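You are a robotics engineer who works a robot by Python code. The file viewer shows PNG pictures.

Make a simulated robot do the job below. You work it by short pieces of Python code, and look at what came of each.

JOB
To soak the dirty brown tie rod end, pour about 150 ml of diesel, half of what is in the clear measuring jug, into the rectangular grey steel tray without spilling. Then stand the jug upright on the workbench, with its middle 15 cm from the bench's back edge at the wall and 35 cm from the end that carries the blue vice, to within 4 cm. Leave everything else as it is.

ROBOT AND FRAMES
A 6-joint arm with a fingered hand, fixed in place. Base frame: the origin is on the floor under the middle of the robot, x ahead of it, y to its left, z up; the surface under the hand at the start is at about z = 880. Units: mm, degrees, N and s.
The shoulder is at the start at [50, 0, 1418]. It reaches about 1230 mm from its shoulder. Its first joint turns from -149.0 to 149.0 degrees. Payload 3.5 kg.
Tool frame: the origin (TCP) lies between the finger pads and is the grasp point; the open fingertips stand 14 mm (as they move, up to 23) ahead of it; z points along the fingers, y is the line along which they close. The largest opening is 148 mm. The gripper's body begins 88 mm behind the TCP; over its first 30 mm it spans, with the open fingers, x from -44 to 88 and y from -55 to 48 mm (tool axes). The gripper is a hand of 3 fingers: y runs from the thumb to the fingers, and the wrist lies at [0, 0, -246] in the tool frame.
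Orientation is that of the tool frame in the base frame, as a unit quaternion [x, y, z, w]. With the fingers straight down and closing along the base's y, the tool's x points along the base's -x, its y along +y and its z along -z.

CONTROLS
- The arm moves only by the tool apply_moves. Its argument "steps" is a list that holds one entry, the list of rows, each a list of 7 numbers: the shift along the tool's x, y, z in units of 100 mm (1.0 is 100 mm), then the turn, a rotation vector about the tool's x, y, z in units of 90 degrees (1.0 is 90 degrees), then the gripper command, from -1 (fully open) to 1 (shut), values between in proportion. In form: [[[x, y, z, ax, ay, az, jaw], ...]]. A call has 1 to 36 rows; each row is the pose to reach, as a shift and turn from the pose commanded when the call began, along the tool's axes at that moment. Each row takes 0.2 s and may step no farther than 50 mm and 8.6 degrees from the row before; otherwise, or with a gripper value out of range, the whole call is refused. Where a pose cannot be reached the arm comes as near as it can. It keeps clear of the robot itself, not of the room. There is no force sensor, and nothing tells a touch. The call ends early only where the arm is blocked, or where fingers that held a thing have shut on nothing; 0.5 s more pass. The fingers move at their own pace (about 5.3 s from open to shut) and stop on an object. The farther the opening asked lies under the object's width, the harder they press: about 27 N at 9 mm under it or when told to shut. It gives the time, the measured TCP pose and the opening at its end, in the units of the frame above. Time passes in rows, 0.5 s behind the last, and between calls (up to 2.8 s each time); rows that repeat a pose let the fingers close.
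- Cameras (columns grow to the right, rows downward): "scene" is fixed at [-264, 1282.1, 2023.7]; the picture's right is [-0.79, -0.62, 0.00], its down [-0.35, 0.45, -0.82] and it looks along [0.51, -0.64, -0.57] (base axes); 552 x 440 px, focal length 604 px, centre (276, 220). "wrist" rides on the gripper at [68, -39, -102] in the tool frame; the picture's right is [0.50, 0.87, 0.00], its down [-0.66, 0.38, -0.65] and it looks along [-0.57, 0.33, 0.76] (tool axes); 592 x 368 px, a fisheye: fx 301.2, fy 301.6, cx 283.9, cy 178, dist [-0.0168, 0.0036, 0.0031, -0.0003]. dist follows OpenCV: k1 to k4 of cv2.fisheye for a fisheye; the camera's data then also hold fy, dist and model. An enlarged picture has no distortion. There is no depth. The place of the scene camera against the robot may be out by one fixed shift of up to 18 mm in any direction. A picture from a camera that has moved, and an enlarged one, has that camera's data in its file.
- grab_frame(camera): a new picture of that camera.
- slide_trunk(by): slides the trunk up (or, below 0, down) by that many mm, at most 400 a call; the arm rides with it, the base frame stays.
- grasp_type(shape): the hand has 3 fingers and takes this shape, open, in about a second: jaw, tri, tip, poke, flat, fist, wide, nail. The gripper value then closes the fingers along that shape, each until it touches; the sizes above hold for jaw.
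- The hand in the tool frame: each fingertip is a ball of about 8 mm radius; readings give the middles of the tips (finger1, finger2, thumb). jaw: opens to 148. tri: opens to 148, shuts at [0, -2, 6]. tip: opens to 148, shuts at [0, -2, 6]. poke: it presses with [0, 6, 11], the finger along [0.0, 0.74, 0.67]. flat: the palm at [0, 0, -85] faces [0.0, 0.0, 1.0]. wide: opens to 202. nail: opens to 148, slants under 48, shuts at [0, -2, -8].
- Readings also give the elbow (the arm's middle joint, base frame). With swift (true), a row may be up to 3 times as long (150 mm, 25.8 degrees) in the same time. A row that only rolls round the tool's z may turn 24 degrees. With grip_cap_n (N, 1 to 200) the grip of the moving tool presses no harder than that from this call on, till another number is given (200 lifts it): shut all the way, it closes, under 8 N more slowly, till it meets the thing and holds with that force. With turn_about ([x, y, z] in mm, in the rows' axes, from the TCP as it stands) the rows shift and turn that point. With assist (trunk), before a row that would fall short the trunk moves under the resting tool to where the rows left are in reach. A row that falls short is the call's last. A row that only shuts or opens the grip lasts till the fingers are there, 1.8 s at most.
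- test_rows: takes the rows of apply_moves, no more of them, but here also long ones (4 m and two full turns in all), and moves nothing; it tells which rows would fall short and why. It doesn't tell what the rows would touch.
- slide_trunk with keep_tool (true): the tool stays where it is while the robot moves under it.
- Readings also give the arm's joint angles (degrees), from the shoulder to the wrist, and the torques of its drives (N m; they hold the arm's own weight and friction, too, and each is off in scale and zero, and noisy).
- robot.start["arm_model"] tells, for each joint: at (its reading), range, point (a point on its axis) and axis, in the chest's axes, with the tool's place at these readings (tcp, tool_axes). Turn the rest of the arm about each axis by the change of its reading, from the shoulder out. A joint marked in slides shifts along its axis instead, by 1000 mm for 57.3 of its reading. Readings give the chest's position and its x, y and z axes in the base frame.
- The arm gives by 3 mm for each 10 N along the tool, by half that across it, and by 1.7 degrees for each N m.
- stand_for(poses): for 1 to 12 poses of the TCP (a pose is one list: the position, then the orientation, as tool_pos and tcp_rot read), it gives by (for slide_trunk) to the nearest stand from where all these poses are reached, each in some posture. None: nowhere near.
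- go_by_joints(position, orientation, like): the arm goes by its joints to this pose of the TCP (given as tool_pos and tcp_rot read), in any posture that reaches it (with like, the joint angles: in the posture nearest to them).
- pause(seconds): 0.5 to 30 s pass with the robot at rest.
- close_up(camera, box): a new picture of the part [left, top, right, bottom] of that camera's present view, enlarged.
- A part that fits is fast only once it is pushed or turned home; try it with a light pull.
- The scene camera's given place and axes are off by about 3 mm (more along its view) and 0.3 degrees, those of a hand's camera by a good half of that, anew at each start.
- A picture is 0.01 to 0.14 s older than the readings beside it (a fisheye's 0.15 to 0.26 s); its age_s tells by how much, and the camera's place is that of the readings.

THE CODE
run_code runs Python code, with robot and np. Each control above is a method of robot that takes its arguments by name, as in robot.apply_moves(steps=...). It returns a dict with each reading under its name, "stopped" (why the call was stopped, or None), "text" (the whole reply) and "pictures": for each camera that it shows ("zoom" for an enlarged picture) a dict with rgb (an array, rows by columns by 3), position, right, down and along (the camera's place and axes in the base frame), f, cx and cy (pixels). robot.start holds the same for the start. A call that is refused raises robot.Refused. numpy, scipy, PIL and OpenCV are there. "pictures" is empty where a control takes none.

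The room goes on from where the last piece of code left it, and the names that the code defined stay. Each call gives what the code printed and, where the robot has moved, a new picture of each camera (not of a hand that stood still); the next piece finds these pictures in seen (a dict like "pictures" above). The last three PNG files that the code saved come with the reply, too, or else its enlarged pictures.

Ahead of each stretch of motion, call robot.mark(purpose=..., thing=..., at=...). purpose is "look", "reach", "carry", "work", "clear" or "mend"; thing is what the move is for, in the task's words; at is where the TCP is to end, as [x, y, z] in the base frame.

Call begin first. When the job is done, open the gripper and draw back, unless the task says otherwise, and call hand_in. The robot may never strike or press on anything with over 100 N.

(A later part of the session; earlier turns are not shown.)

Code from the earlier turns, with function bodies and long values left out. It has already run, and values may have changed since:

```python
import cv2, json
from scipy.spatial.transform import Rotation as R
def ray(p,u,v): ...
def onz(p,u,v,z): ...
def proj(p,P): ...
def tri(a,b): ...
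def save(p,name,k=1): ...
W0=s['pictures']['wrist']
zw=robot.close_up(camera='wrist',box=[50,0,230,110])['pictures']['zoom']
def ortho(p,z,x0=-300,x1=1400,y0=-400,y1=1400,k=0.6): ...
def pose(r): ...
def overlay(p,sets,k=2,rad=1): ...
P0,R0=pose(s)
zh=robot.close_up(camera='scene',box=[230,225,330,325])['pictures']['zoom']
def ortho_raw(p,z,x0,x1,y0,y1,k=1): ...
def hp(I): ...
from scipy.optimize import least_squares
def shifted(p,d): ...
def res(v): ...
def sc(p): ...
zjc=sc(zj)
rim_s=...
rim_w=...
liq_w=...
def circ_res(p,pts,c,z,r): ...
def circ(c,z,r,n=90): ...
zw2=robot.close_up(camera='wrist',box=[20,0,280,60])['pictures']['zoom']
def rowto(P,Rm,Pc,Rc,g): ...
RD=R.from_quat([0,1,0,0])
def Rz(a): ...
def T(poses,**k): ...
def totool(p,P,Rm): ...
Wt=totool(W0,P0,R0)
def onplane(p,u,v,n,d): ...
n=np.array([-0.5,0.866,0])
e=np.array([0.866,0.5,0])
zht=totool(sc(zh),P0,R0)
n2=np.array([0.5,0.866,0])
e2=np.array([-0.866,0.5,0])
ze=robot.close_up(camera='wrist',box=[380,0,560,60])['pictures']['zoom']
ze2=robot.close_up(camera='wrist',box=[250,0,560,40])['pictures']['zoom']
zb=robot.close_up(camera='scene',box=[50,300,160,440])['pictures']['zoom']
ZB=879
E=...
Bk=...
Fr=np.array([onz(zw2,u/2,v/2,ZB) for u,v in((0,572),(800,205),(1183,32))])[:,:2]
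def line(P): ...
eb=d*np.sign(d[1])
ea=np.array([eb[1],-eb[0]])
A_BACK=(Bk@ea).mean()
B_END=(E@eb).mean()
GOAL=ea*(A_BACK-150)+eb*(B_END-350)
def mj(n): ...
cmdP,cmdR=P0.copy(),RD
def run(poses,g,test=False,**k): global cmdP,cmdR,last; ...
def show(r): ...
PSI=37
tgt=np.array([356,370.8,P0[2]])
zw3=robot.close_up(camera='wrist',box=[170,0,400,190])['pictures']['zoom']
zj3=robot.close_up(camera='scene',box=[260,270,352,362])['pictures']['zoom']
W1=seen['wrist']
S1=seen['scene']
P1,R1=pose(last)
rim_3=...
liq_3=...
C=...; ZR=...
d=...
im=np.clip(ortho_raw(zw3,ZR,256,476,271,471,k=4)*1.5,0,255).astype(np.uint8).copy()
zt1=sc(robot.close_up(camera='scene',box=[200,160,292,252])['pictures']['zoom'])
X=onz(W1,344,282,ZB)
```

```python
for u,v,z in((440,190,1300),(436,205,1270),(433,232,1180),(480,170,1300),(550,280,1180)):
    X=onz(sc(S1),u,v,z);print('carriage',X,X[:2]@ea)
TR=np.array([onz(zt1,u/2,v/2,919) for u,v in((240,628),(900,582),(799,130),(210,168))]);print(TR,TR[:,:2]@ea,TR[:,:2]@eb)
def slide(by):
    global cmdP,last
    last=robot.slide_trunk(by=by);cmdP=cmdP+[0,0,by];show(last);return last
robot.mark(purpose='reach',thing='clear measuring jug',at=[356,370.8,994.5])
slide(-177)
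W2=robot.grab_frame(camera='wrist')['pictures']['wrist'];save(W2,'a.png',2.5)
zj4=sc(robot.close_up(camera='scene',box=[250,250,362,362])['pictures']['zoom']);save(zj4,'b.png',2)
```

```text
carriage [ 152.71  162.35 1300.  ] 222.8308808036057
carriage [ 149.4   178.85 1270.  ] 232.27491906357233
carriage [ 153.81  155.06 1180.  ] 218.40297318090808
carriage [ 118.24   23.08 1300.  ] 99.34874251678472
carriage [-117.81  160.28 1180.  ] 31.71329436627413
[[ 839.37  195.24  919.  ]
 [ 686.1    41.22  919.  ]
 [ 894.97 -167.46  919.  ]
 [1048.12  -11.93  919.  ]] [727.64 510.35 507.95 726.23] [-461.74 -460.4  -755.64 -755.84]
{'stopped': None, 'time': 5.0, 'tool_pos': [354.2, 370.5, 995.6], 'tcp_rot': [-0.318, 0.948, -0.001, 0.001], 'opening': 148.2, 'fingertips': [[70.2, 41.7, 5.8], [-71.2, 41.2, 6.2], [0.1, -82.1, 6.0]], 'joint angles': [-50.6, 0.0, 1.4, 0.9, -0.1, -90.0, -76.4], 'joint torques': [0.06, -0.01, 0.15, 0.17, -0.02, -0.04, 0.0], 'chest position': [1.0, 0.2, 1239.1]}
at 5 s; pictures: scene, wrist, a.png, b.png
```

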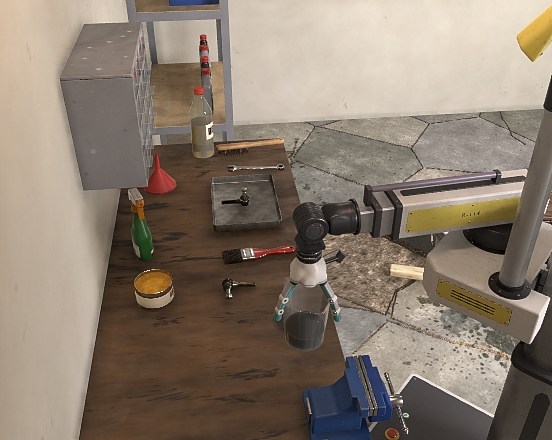

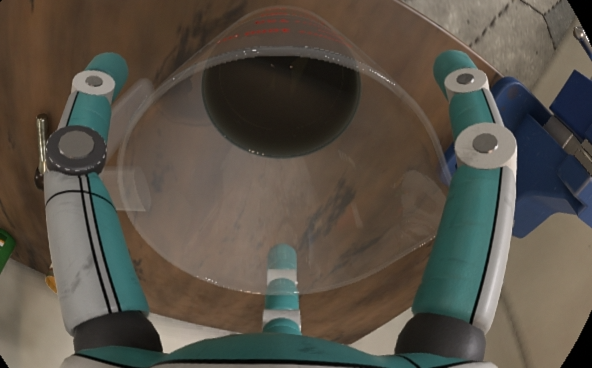

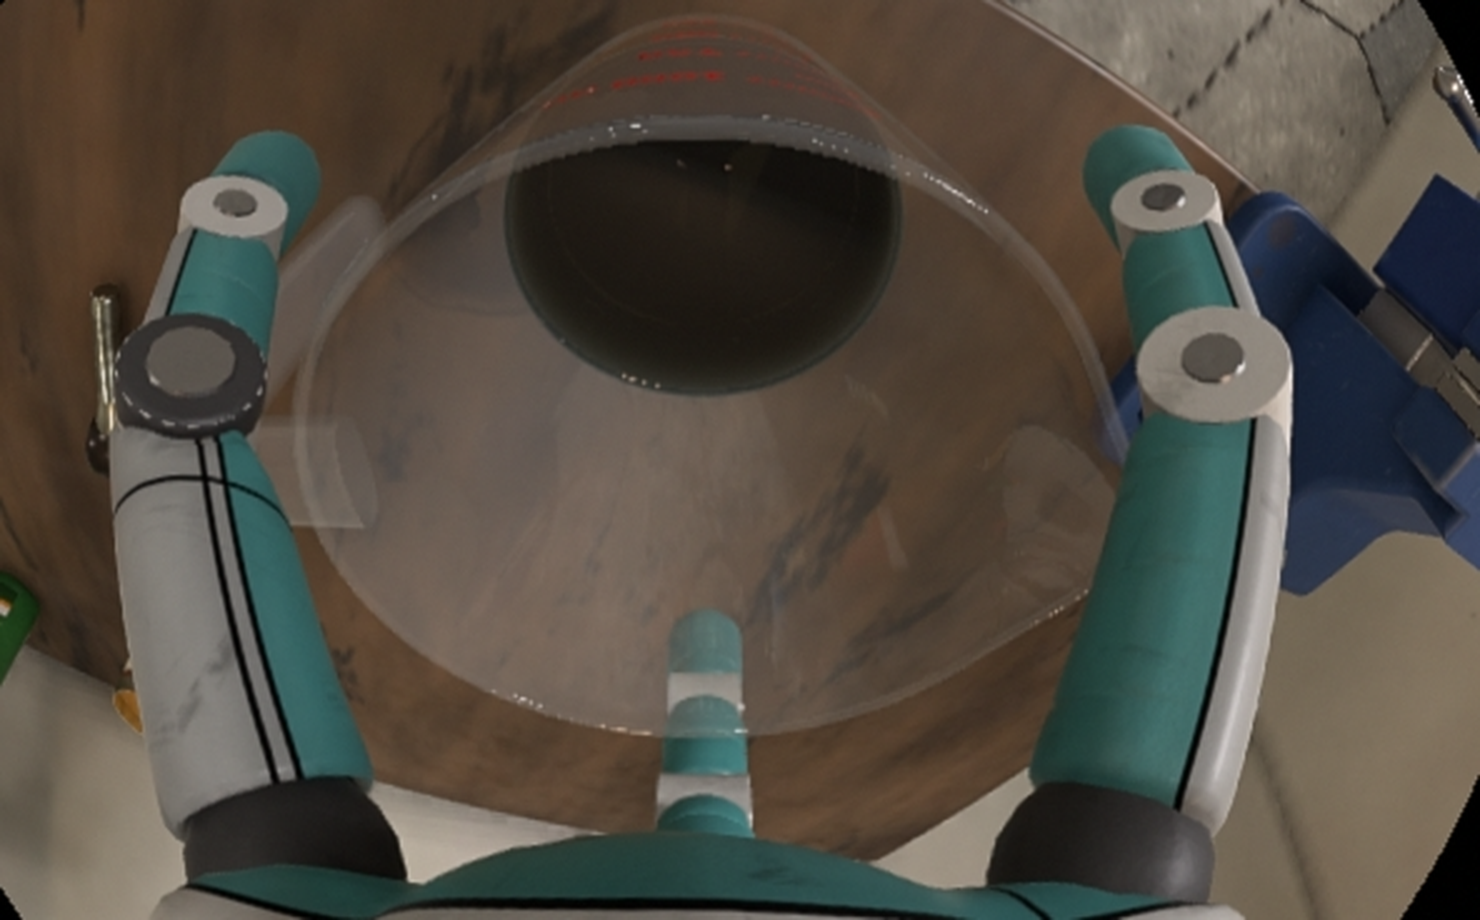

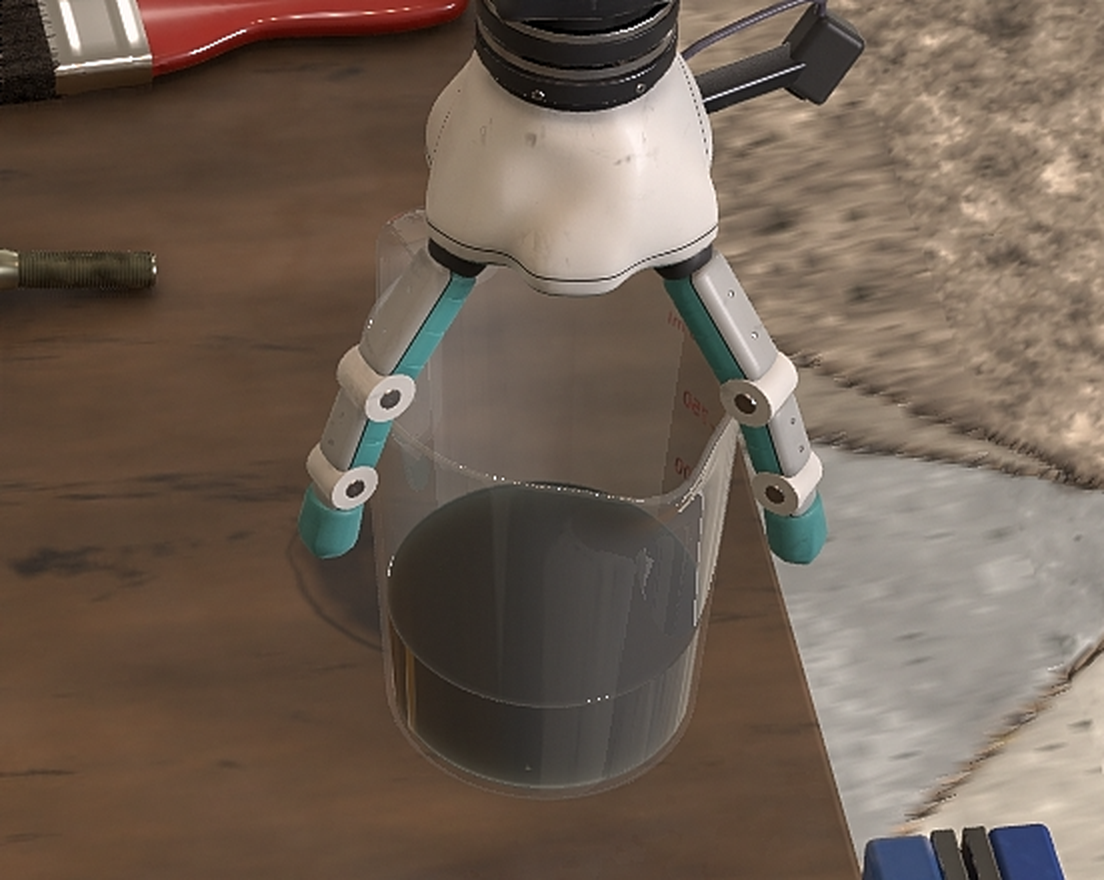

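```python
def nominal(p):
    q=dict(p);q['position']=np.array([68.0,-39.26,-102.3])
    a=np.radians(40.8);e_=np.array([-0.866,0.5,0]);k_=np.array([0,0,1.])
    q['right']=np.array([0.5,0.866,0]);q['along']=np.sin(a)*e_+np.cos(a)*k_;q['down']=np.cos(a)*e_-np.sin(a)*k_
    return q
print(totool(W1,P1,R1)['along'],Wt['along'],totool(W2,*pose(last))['along'],totool(W2,*pose(last))['position'],nominal(W2)['along'])
rim2=np.array([[296,440],[305,350],[350,268],[450,182],[570,129],[700,115],[830,130],[950,180],[1040,250],[325,560],[400,640],[520,703],[640,734],[760,735],[880,708]])/2.5
for rr in(59.5,60,60.5):
    f=least_squares(lambda v:circ_res(nominal(W2),rim2,v[:2],v[2],rr),[0,0,-30]);print(rr,f.x,f.fun)
robot.mark(purpose='reach',thing='clear measuring jug',at=[float(x) for x in cmdP])
r=run([(cmdP,cmdR)],1,grip_cap_n=22)
W3=robot.grab_frame(camera='wrist')['pictures']['wrist'];save(W3,'a.png',2.5)
zj5=sc(robot.close_up(camera='scene',box=[250,250,362,362])['pictures']['zoom']);save(zj5,'b.png',2)
```

```text
[-0.57  0.33  0.76] [-0.56  0.33  0.76] [-0.57  0.33  0.76] [  68.5   -39.64 -101.99] [-0.57  0.33  0.76]
59.5 [ -1.27  -0.88 -32.01] [-0.77 -0.28 -0.3  -0.28  0.16 -0.01  0.15  0.04  0.23  1.25  0.76 -0.82 -0.11 -0.07 -0.02]
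60 [ -1.85  -0.56 -31.42] [-0.78 -0.28 -0.3  -0.28  0.16 -0.01  0.15  0.04  0.23  1.26  0.77 -0.83 -0.11 -0.07 -0.02]
60.5 [ -2.43  -0.24 -30.83] [-0.79 -0.28 -0.31 -0.28  0.16 -0.01  0.16  0.04  0.23  1.27  0.77 -0.84 -0.11 -0.07 -0.02]
{'stopped': None, 'time': 8.1, 'tool_pos': [354.3, 370.5, 995.5], 'tcp_rot': [-0.317, 0.948, -0.001, -0.001], 'opening': 111.0, 'fingertips': [[52.1, 29.9, 6.1], [-57.0, 33.1, 6.4], [0.1, -59.9, 5.2]], 'joint angles': [-50.5, 0.0, 1.4, 0.9, -0.1, -90.2, -76.4], 'joint torques': [0.31, -0.08, 0.23, 0.28, 0.05, 0.16, -0.02], 'chest position': [1.1, 0.3, 1239.1]}
at 8 s; pictures: scene, wrist, a.png, b.png
```

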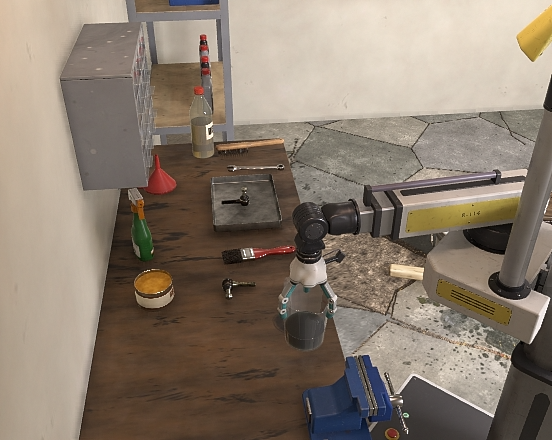

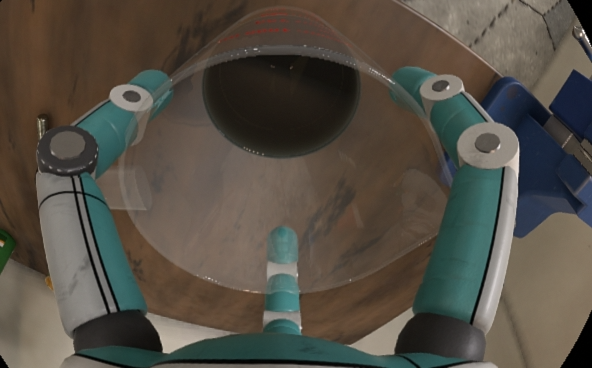

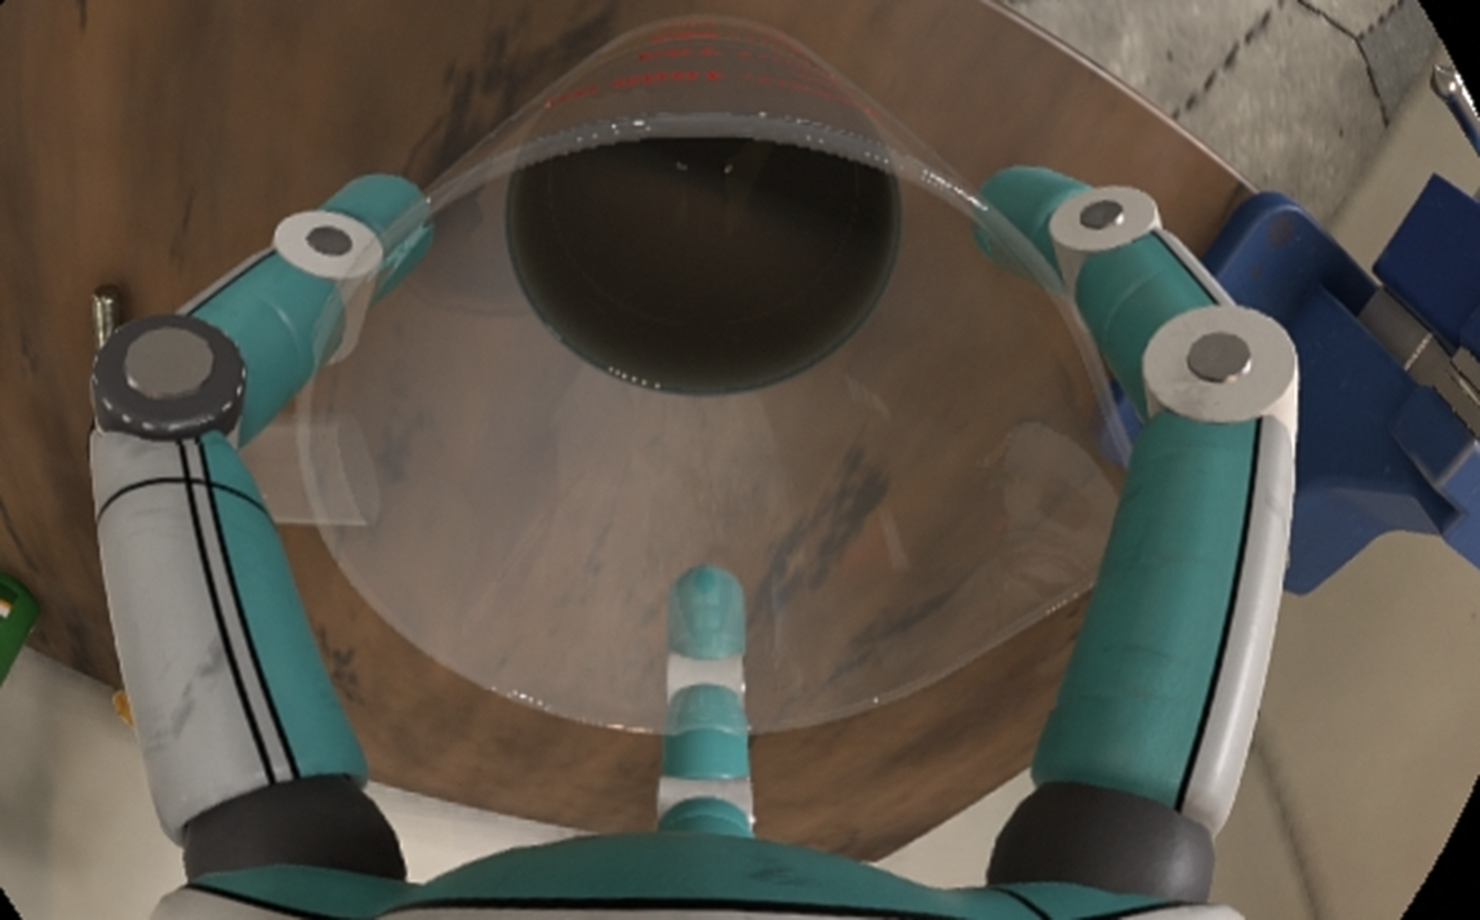

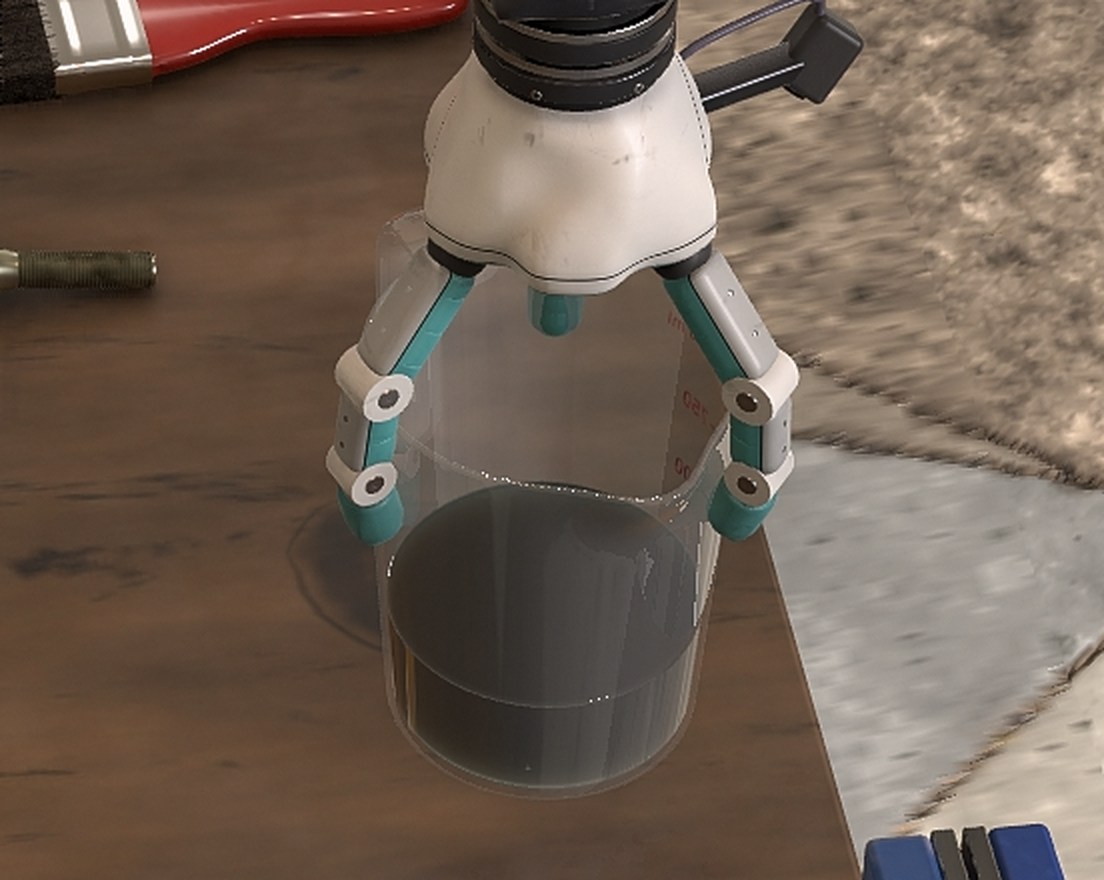

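```python
def cu(cam,box):
    p=robot.close_up(camera=cam,box=box)['pictures']['zoom'];return sc(p) if cam=='scene' else p
def gam(p,g=0.6): 
    q=dict(p);q['rgb']=(255*(p['rgb']/255.)**g).astype(np.uint8);return q
BOXL=[190,0,375,170]
zl0=cu('wrist',BOXL);save(gam(zl0),'a.png',2)
zr0=cu('wrist',[110,30,460,310]);save(gam(zr0,0.8),'b.png',2)
zs0=cu('scene',[260,280,352,353]);save(gam(zs0,0.8),'c.png',2)
print(zl0['f'],zr0['f'],zs0['f'])
```

```text
809.9 402.3 3626.7
at 8 s; pictures: a.png, b.png, c.png
```

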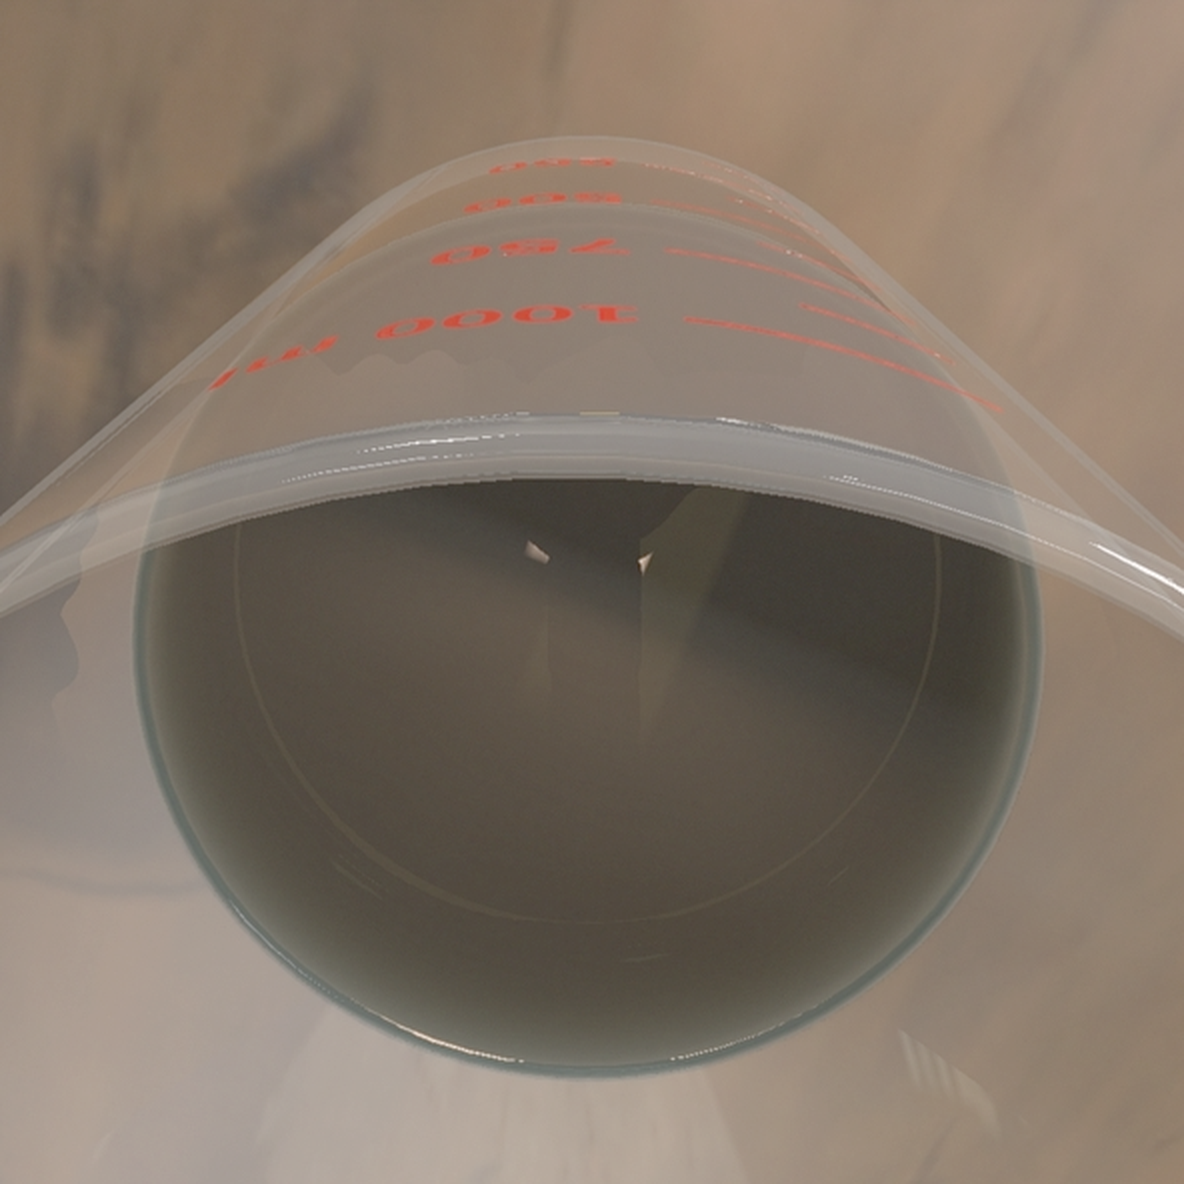

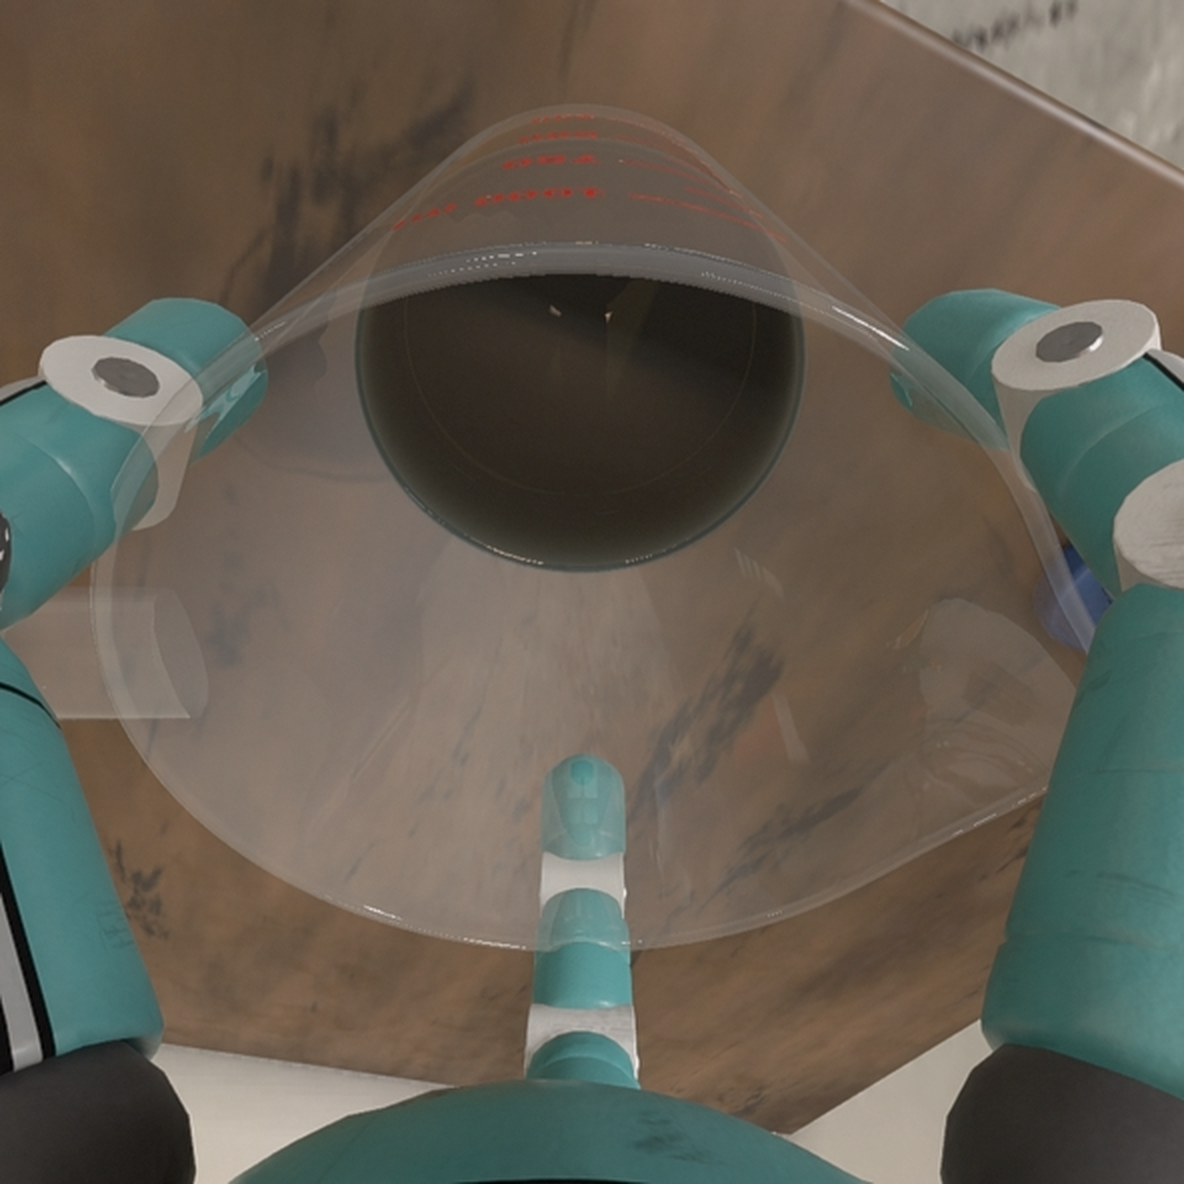

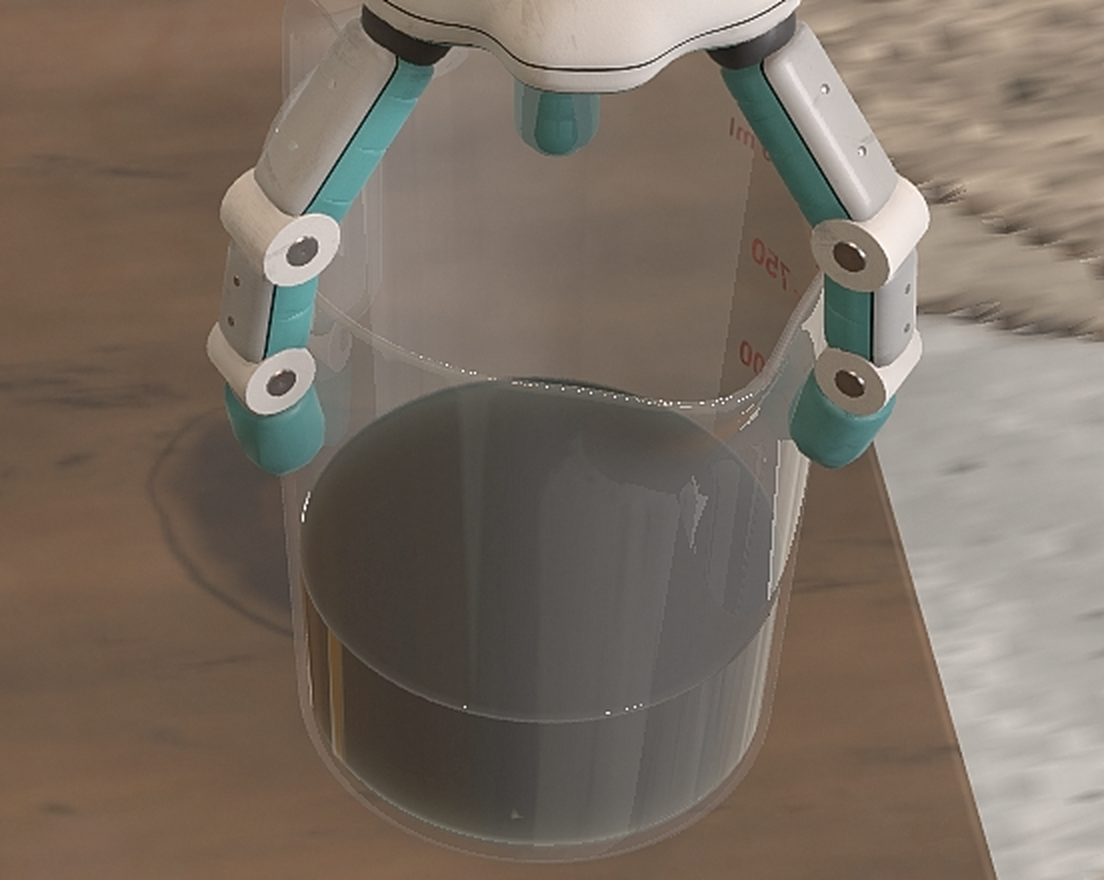

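```python
liq_s2=np.array([[300,545],[312,490],[355,433],[420,394],[540,377],[660,406],[740,465],[777,550],[755,622],[700,677],[620,712],[540,722],[465,711],[390,679],[325,620]])/2
flo_s2=np.array([[312,700],[335,755],[385,803],[460,836],[540,846],[620,833],[690,800],[740,750]])/2
bot_s2=np.array([[300,710],[325,768],[380,820],[460,853],[540,863],[620,850],[700,812],[755,755]])/2
rim_s3=np.vstack([rim_s,np.array([[440,378],[490,391]])/2+[0,2]])
def res(v):
    c=v[:2]
    return circ_res(zjc,rim_s3,c,v[2],v[3])+circ_res(zs0,liq_s2,c,v[4],v[5])+circ_res(zs0,flo_s2,c,v[6],v[7])+circ_res(zs0,bot_s2,c,880,v[8])
f=least_squares(res,[357,372,1023,60,920,50,884,47,50]);print(f.x,np.abs(f.fun).max())
liq_l=np.array([[134,650],[147,530],[185,430],[300,287],[450,215],[590,200],[1000,460],[1035,570],[1042,670],[1020,790],[950,915],[840,1012],[720,1064],[590,1080],[460,1062],[330,1003],[225,905],[155,780]])/2
flo_l=np.array([[237,560],[245,670],[290,780],[380,870],[500,916],[590,923],[700,908],[800,862],[890,770],[932,660],[938,570]])/2
rim_r=np.array([[90,610],[105,510],[170,405],[270,320],[420,261],[590,241],[750,262],[880,316],[110,715],[190,817],[300,886],[440,937],[560,951],[680,944]])/2
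for nm,p,pts,r_ in(('liq',zl0,liq_l,f.x[5]),('flo',zl0,flo_l,f.x[7]),('rim',zr0,rim_r,f.x[3])):
    g=least_squares(lambda v:circ_res(nominal(p),pts,v[:2],v[2],r_),[0,0,30]);print(nm,g.x,995-g.x[2],g.fun)
```

```text
[ 357.73  373.33 1023.55   59.72  922.     50.31  882.11   47.66   50.32] 0.9486096608874846
liq [-1.26 -0.91 68.36] 926.6421520054774 [-0.44 -0.28 -0.02  0.69  0.46  0.11 -0.38 -0.46 -0.35  0.04  0.27  0.38  0.27 -0.05 -0.03  0.03 -0.19 -0.1 ]
flo [ -7.98   2.29 113.28] 881.720962662931 [-0.73 -0.13  0.89  1.01 -0.39 -1.12 -0.54  0.37  0.77  0.09 -0.34]
rim [ -1.15  -0.54 -31.41] 1026.4094676410498 [-0.29 -0.35 -0.45 -0.1  -0.1   0.07  0.25  0.2   0.77  0.67 -0.52  0.07 -0.14 -0.12]
at 8 s; pictures: none, as the robot has not moved
```

```python
HJ=144.0;ZF=2.7
def rin(h,phi,sp=12):
    return 47.7+(h-2)*0.068+sp*np.clip((h-(HJ-36))/36,0,1)**2*np.exp(-(phi/np.radians(17))**2)
gx,gy,gh=np.meshgrid(np.arange(-60,72,1.)+.5,np.arange(0,60,1.)+.5,np.arange(ZF,HJ-.5,1.)+.5,indexing='ij')
ins=np.hypot(gx,gy)<rin(gh,np.arctan2(gy,gx));VX,VH=gx[ins],gh[ins]
def vol(th,lev):
    t=np.radians(th);return 2*np.clip(lev-(VH*np.cos(t)-VX*np.sin(t))+.5,0,1).sum()/1000
def crest(th,sp):
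    t=np.radians(th);h=np.linspace(ZF,HJ,200);return (h*np.cos(t)-rin(h,0,sp)*np.sin(t)).max()
print('V0',vol(0,42))
for th in range(52,76,2):
    t=np.radians(th);print(th,round(vol(th,crest(th,0))),round(vol(th,crest(th,12))),round(vol(th,HJ*np.cos(t)-rin(HJ,0)*np.sin(t))))
# jug frame in the tool frame
SP_AZ=156.2;ths=np.radians(180+PSI-SP_AZ)
jx=np.array([np.cos(ths),np.sin(ths),0]);jz=np.array([0,0,-1.]);jy=np.cross(jz,jx)
JR=np.stack([jx,jy,jz],1);JO=np.array([-2.0,0.6,114.5])
def jug2base(P,Rm,pts): return P+Rm.apply(JO+np.atleast_2d(pts)@JR.T)
SH=np.array([50.,0])
def wpose(az,rad,H,spout_az,tilt):
    Wp=np.array([SH[0]+rad*np.cos(np.radians(az)),rad*np.sin(np.radians(az)),H])
    sd=np.array([np.cos(np.radians(spout_az)),np.sin(np.radians(spout_az)),0])
    Rm=R.from_rotvec(np.cross([0,0,1],sd)*np.radians(tilt))*Rz(PSI+spout_az-SP_AZ)*RD
    return Wp+Rm.apply([0,0,245.6]),Rm
H0=cmdP[2]+245.6;az0=np.degrees(np.arctan2(cmdP[1],cmdP[0]-50));rad0=np.hypot(cmdP[0]-50,cmdP[1]);print(H0,az0,rad0)
LAND=ea*618+eb*(-545);print('land',LAND)
AZP=np.degrees(np.arctan2(LAND[1],LAND[0]-50));RL=np.linalg.norm(LAND-SH);print(AZP,RL)
botc=circ([0,0],0,51)
for th in (0,20,30,40,45,50,53,56,60,64,68,72):
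    P,Rm=wpose(AZP,600,0,AZP+180,th);lip=jug2base(P,Rm,[71,0,HJ])[0];b_=jug2base(P,Rm,botc);lo=b_[b_[:,2].argmin()]
    print(th,'lip r,z',round(np.linalg.norm(lip[:2]-SH)-600),round(lip[2]),'low r,z',round(np.linalg.norm(lo[:2]-SH)-600),round(lo[2]))
ROD=onz(zt1,540/2,425/2,884);print(ROD,ROD[:2]@ea,ROD[:2]@eb,[ (z,onz(zt1,533/2,267/2,z)) for z in (945,950,955)])
```

```text
V0 297.508
52 564 430 430
54 520 383 383
56 475 337 336
58 430 296 292
60 385 257 250
62 343 221 211
64 301 189 174
66 262 159 140
68 225 133 109
70 189 109 81
72 156 87 57
74 125 68 36
1239.5 50.46909497011194 480.758400862637
land [821.89  58.68]
4.347486072727606 774.1187663785008
0 lip r,z -71 -216 low r,z -51 -360
20 lip r,z 8 -227 low r,z 76 -356
30 lip r,z 47 -222 low r,z 136 -337
40 lip r,z 85 -211 low r,z 193 -308
45 lip r,z 103 -203 low r,z 219 -290
50 lip r,z 120 -193 low r,z 243 -270
53 lip r,z 130 -186 low r,z 257 -257
56 lip r,z 140 -179 low r,z 270 -243
60 lip r,z 152 -169 low r,z 287 -224
64 lip r,z 163 -158 low r,z 301 -203
68 lip r,z 174 -146 low r,z 315 -182
72 lip r,z 184 -134 low r,z 327 -159
[876.24   3.66 884.  ] 616.8536819072087 -622.3311186099332 [(945, array([881.84,  -1.89, 945.  ])), (950, array([876.47,   4.12, 950.  ])), (955, array([871.1 ,  10.14, 955.  ]))]
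at 8 s; pictures: none, as the robot has not moved
```

```python
robot.mark(purpose='carry',thing='clear measuring jug',at=[float(x) for x in cmdP+[0,0,65]])
slide(65)
zl1=cu('wrist',BOXL);save(overlay(nominal(gam(zl1)),[circ([-1.26,-.91],68.36,50.31),circ([-1.15,-.54],-31.41,59.72,360)]),'a.png')
zr1=cu('wrist',[110,30,460,310]);save(overlay(nominal(gam(zr1,.8)),[circ([-1.26,-.91],68.36,50.31),circ([-1.15,-.54],-31.41,59.72)]),'b.png')
def ss(t): t=np.clip(t,0,1);return 10*t**3-15*t**4+6*t**5
H=cmdP[2]+245.6;RW=638;TH1=54
N=30
path=[]
for i in range(1,N+1):
    u=ss(i/20);w=ss((i-8)/22)
    path.append(wpose(az0+(AZP-az0)*u,rad0+(RW-rad0)*u,H,SP_AZ+(AZP+180-SP_AZ)*u,TH1*w))
print(run(path,1,test=True))
for P,Rm in path[::3]+[path[-1]]:
    b_=jug2base(P,Rm,botc);lo=b_[b_[:,2].argmin()];print(P,lo,round(lo[:2]@ea),round(lo[:2]@eb))
```

```text
{'stopped': None, 'time': 9.5, 'tool_pos': [355.3, 369.7, 1060.6], 'tcp_rot': [-0.317, 0.948, -0.001, 0.0], 'opening': 110.9, 'fingertips': [[53.6, 28.3, 5.9], [-57.0, 33.1, 6.4], [0.1, -59.9, 5.2]], 'joint angles': [-50.5, 0.0, 1.4, 0.9, -0.1, -90.0, -76.5], 'joint torques': [0.32, -0.04, 0.12, 0.1, -0.03, -0.03, -0.01], 'chest position': [0.0, -0.2, 1306.9]}
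every row is in reach
[ 356.46  370.65 1058.9 ] [311.02 392.89 944.4 ] 498 54
[ 379.07  362.88 1058.9 ] [333.03 383.84 944.4 ] 507 32
[ 448.79  330.18 1058.9 ] [401.1  347.05 944.4 ] 529 -43
[ 548.08  257.24 1058.9 ] [499.3  267.67 944.1 ] 541 -168
[ 648.73  156.78 1059.62] [607.18 160.47 941.59] 540 -321
[ 732.96   79.64 1066.05] [711.24  80.65 942.78] 556 -451
[ 797.12   57.33 1085.67] [803.89  59.89 960.7 ] 606 -531
[ 844.03   60.37 1116.74] [878.94  65.06 996.62] 663 -581
[ 872.73   62.55 1145.4 ] [ 926.9    68.71 1032.72] 699 -613
[ 883.4    63.36 1158.92] [ 945.32   70.11 1050.34] 713 -625
[ 884.29   63.43 1160.14] [ 946.87   70.23 1051.94] 714 -626
at 10 s; pictures: scene, wrist, a.png, b.png
```

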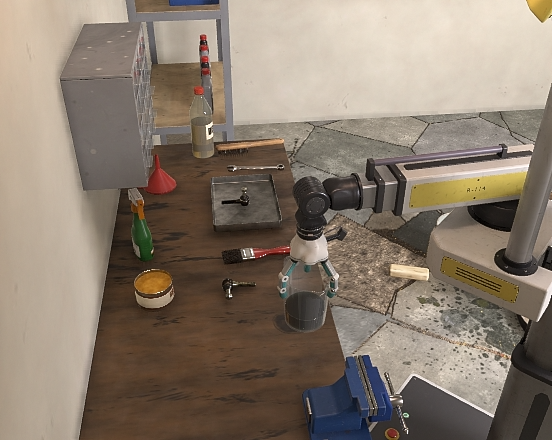

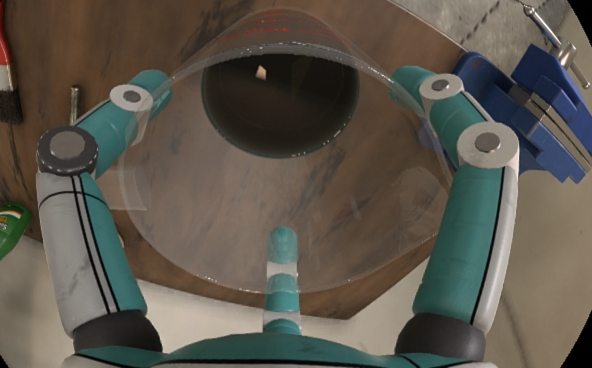

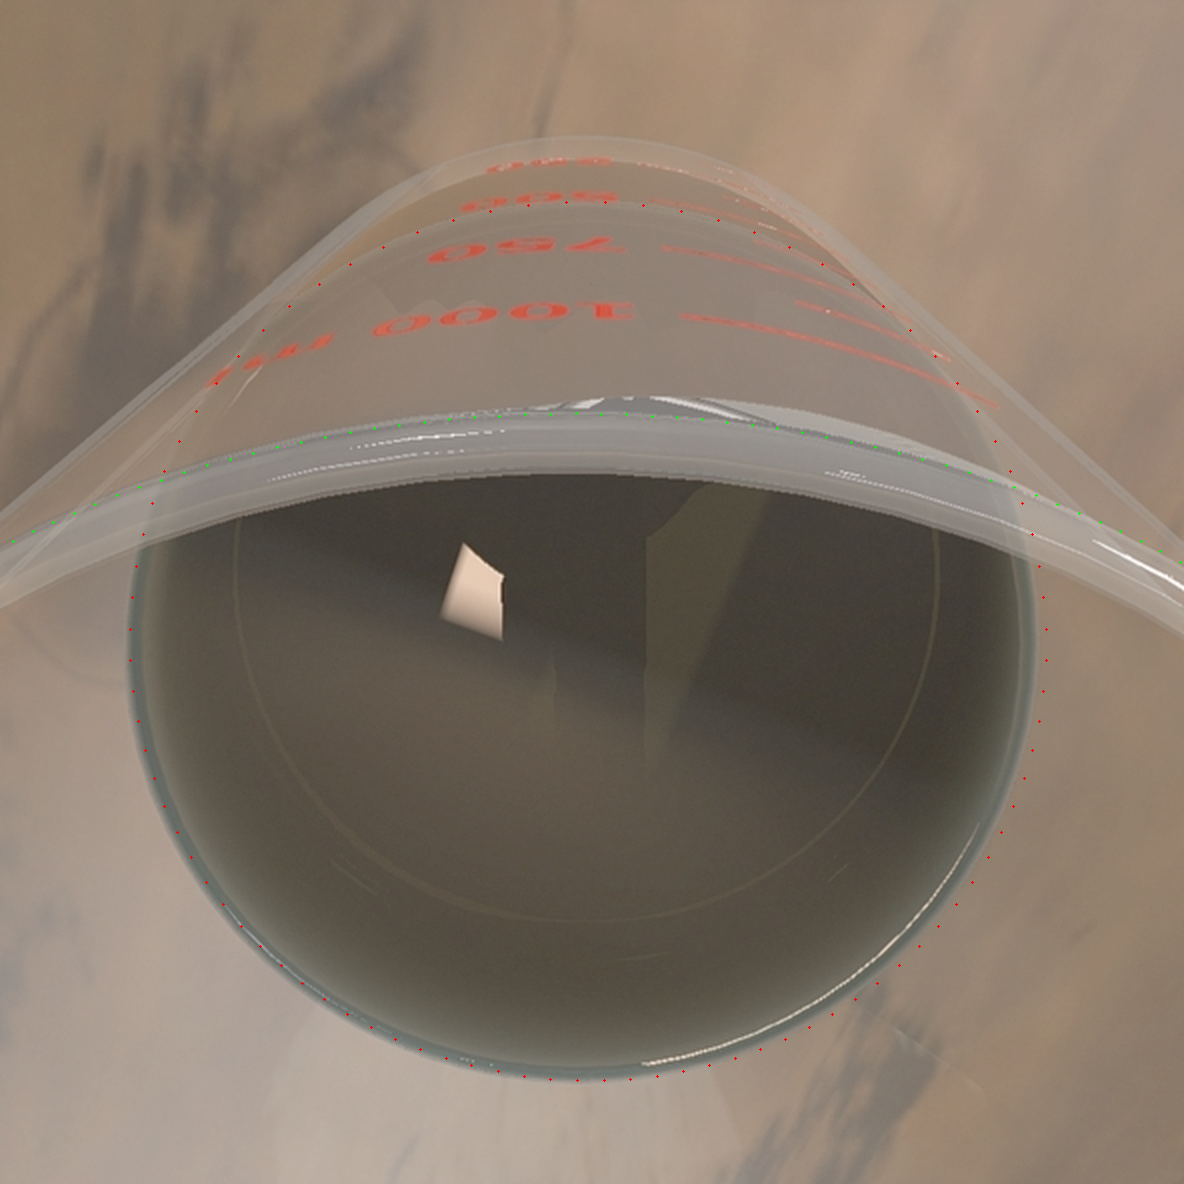

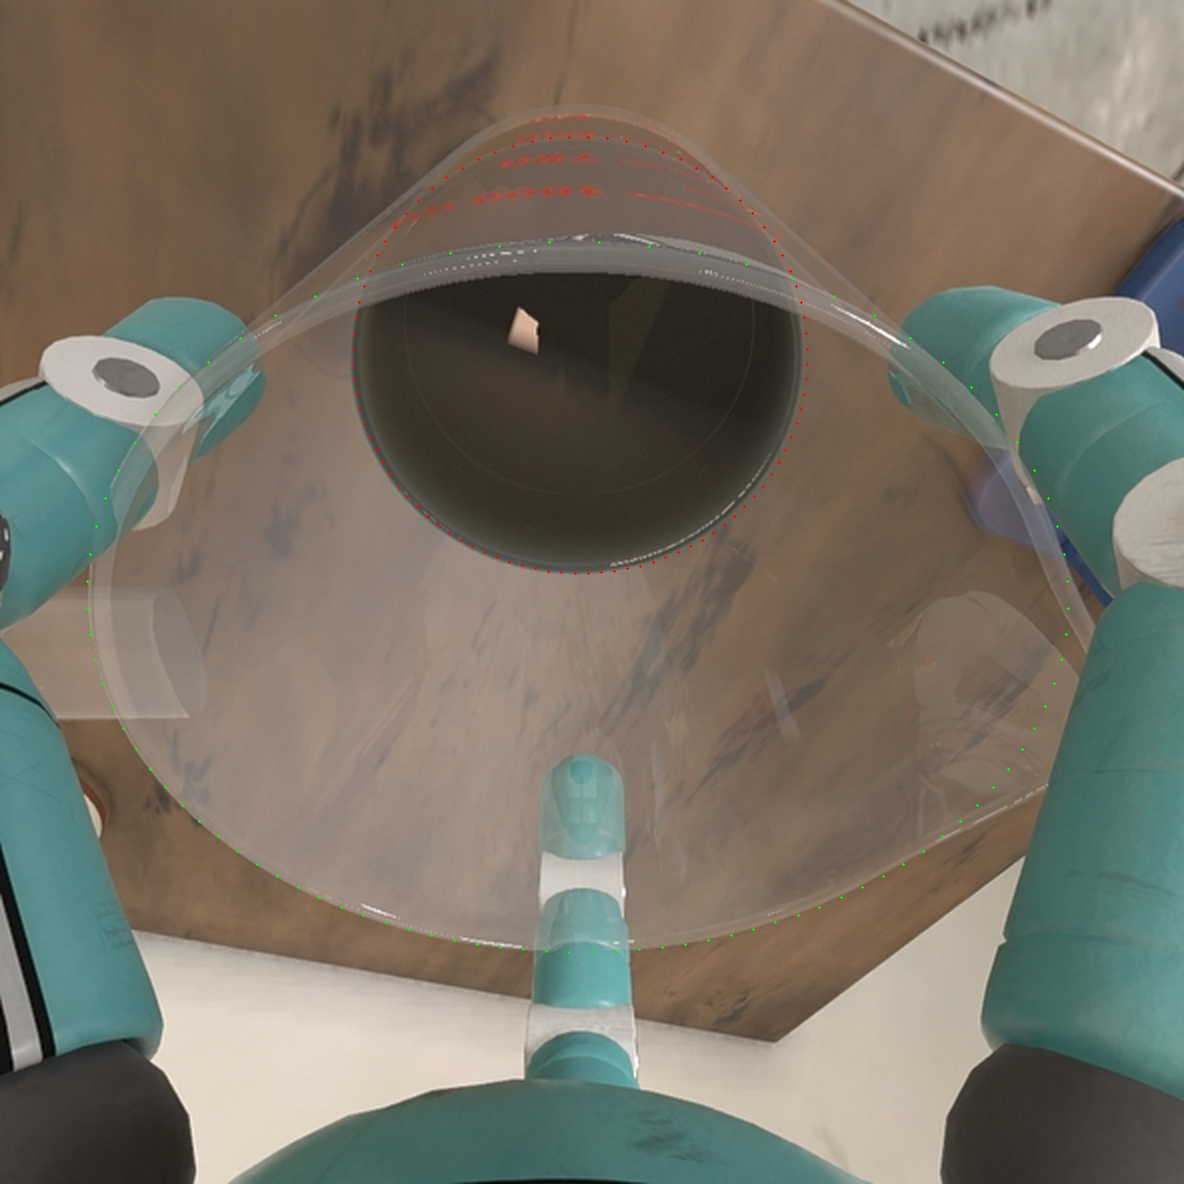

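```python
N=33;TH1=53.5
path=[]
for i in range(1,N+1):
    u=ss(i/23);w=ss((i-10)/23)
    path.append(wpose(az0+(AZP-az0)*u,rad0+(RW-rad0)*u,H,SP_AZ+(AZP+180-SP_AZ)*u,TH1*w))
print(max(np.linalg.norm(a[0]-b[0]) for a,b in zip(path,path[1:])),max(np.degrees((a[1].inv()*b[1]).magnitude()) for a,b in zip(path,path[1:])))
t=run(path,1,test=True);print(t);assert t.startswith('every')
robot.mark(purpose='carry',thing='clear measuring jug to the grey steel tray',at=[float(x) for x in path[-1][0]])
run(path,1)
BOXR=[110,30,460,310]
zl2=cu('wrist',BOXL);save(gam(zl2),'a.png',2)
zr2=cu('wrist',BOXR);save(overlay(nominal(gam(zr2,.8)),[circ([-1.15,-.54],-31.41,59.72)]),'b.png')
zs2=cu('scene',[195,115,345,240]);save(overlay(zs2,[jug2base(cmdP,cmdR,circ([0,0],0,50.3,40)),jug2base(cmdP,cmdR,circ([0,0],HJ,59.7,40))]),'c.png')
```

```text
41.41675751851299 4.358171804424509
would fall short: row 16 (row 16: the arm can't take that pose from this posture; short by 10.0 mm and 1.0 degrees; another posture of the arm reaches the last pose; with assist the robot looks for a place from which the rows are in reach)
Traceback (most recent call last):
  File "code19", line 8, in <module>
    t=run(path,1,test=True);print(t);assert t.startswith('every')
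                                            ~~~~~~~~~~~~^^^^^^^^^
AssertionError
at 10 s; pictures: scene, wrist
```

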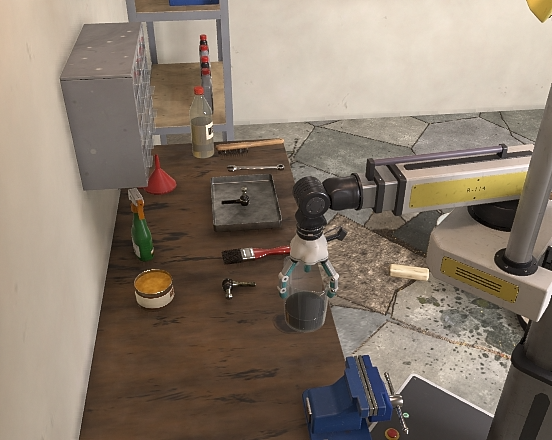

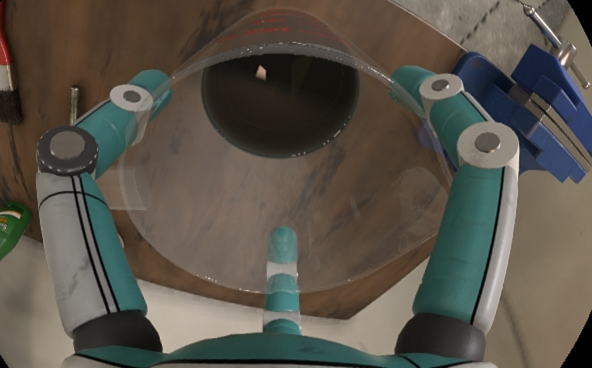

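```python
def wpose2(az,rad,H,spout_az,tilt):
    Wp=np.array([SH[0]+rad*np.cos(np.radians(az)),rad*np.sin(np.radians(az)),H])
    sd=-np.array([np.cos(np.radians(az)),np.sin(np.radians(az)),0])
    Rm=R.from_rotvec(np.cross([0,0,1],sd)*np.radians(tilt))*Rz(PSI+spout_az-SP_AZ)*RD
    return Wp+Rm.apply([0,0,245.6]),Rm
def mk(fn,N,nu,i0):
    out=[]
    for i in range(1,N+1):
        u=ss(i/nu);w=ss((i-i0)/(N-i0))
        out.append(fn(az0+(AZP-az0)*u,rad0+(RW-rad0)*u,H,SP_AZ+(AZP+180-SP_AZ)*u,TH1*w))
    return out
for fn in(wpose,wpose2):
    for a_ in((33,23,10),(33,23,10),(32,22,10),(31,21,9),(30,20,8),(34,24,11)):
        pth=mk(fn,*a_);print(fn.__name__,a_,round(max(np.linalg.norm(a[0]-b[0]) for a,b in zip(pth,pth[1:])),1),run(pth,1,test=True)[:130])
```

```text
wpose (33, 23, 10) 41.4 would fall short: row 16 (row 16: the arm can't take that pose from this posture; short by 10.0 mm and 1.0 degrees; another postur
wpose (33, 23, 10) 41.4 would fall short: row 16 (row 16: the arm can't take that pose from this posture; short by 10.0 mm and 1.0 degrees; another postur
wpose (32, 22, 10) 42.6 would fall short: row 16 (row 16: the arm can't take that pose from this posture; short by 12.0 mm and 1.0 degrees; another postur
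wpose (31, 21, 9) 45.1 every row is in reach
wpose (30, 20, 8) 48.1 every row is in reach
wpose (34, 24, 11) 39.2 would fall short: row 16 (row 16: the arm can't take that pose from this posture; short by 10.0 mm and 1.0 degrees; another postur
wpose2 (33, 23, 10) 40.2 every row is in reach
wpose2 (33, 23, 10) 40.2 every row is in reach
wpose2 (32, 22, 10) 41.6 every row is in reach
wpose2 (31, 21, 9) 44.0 every row is in reach
wpose2 (30, 20, 8) 46.7 every row is in reach
wpose2 (34, 24, 11) 38.3 every row is in reach
at 10 s; pictures: scene, wrist
```

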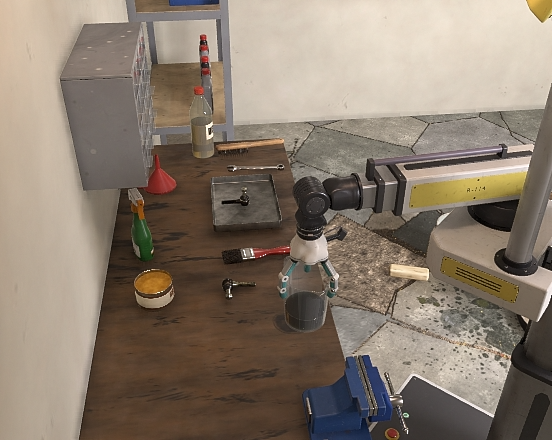

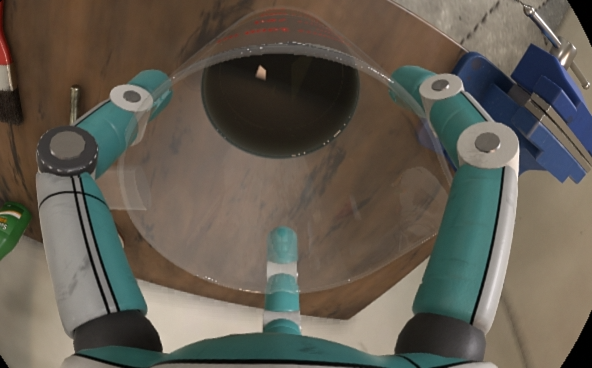

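```python
path=mk(wpose2,32,22,10)
robot.mark(purpose='carry',thing='clear measuring jug',at=[float(x) for x in path[-1][0]])
run(path,1)
print(cmdP)
BOXR=[110,30,460,310]
zl2=cu('wrist',BOXL);save(gam(zl2),'a.png',2)
zr2=cu('wrist',BOXR);save(overlay(nominal(gam(zr2,.8)),[circ([-1.15,-.54],-31.41,59.72)]),'b.png')
zs2=cu('scene',[195,115,345,240]);save(overlay(zs2,[jug2base(cmdP,cmdR,circ([0,0],0,50.3,40)),jug2base(cmdP,cmdR,circ([0,0],HJ,59.7,40))]),'c.png')
```

```text
{'stopped': None, 'time': 16.5, 'tool_pos': [882.1, 62.1, 1159.4], 'tcp_rot': [-0.48, 0.754, -0.213, 0.396], 'opening': 110.1, 'fingertips': [[51.5, 27.7, 7.1], [-58.1, 30.7, 7.2], [-0.1, -61.5, 6.0]], 'joint angles': [-4.3, 0.0, 5.8, 5.5, -0.1, -36.7, -150.6], 'joint torques': [0.07, -0.05, -0.09, 0.0, -0.02, 1.79, -0.02], 'chest position': [0.4, -0.4, 1306.4]}
[ 883.02   63.33 1158.41]
at 17 s; pictures: scene, wrist, a.png, b.png, c.png
```

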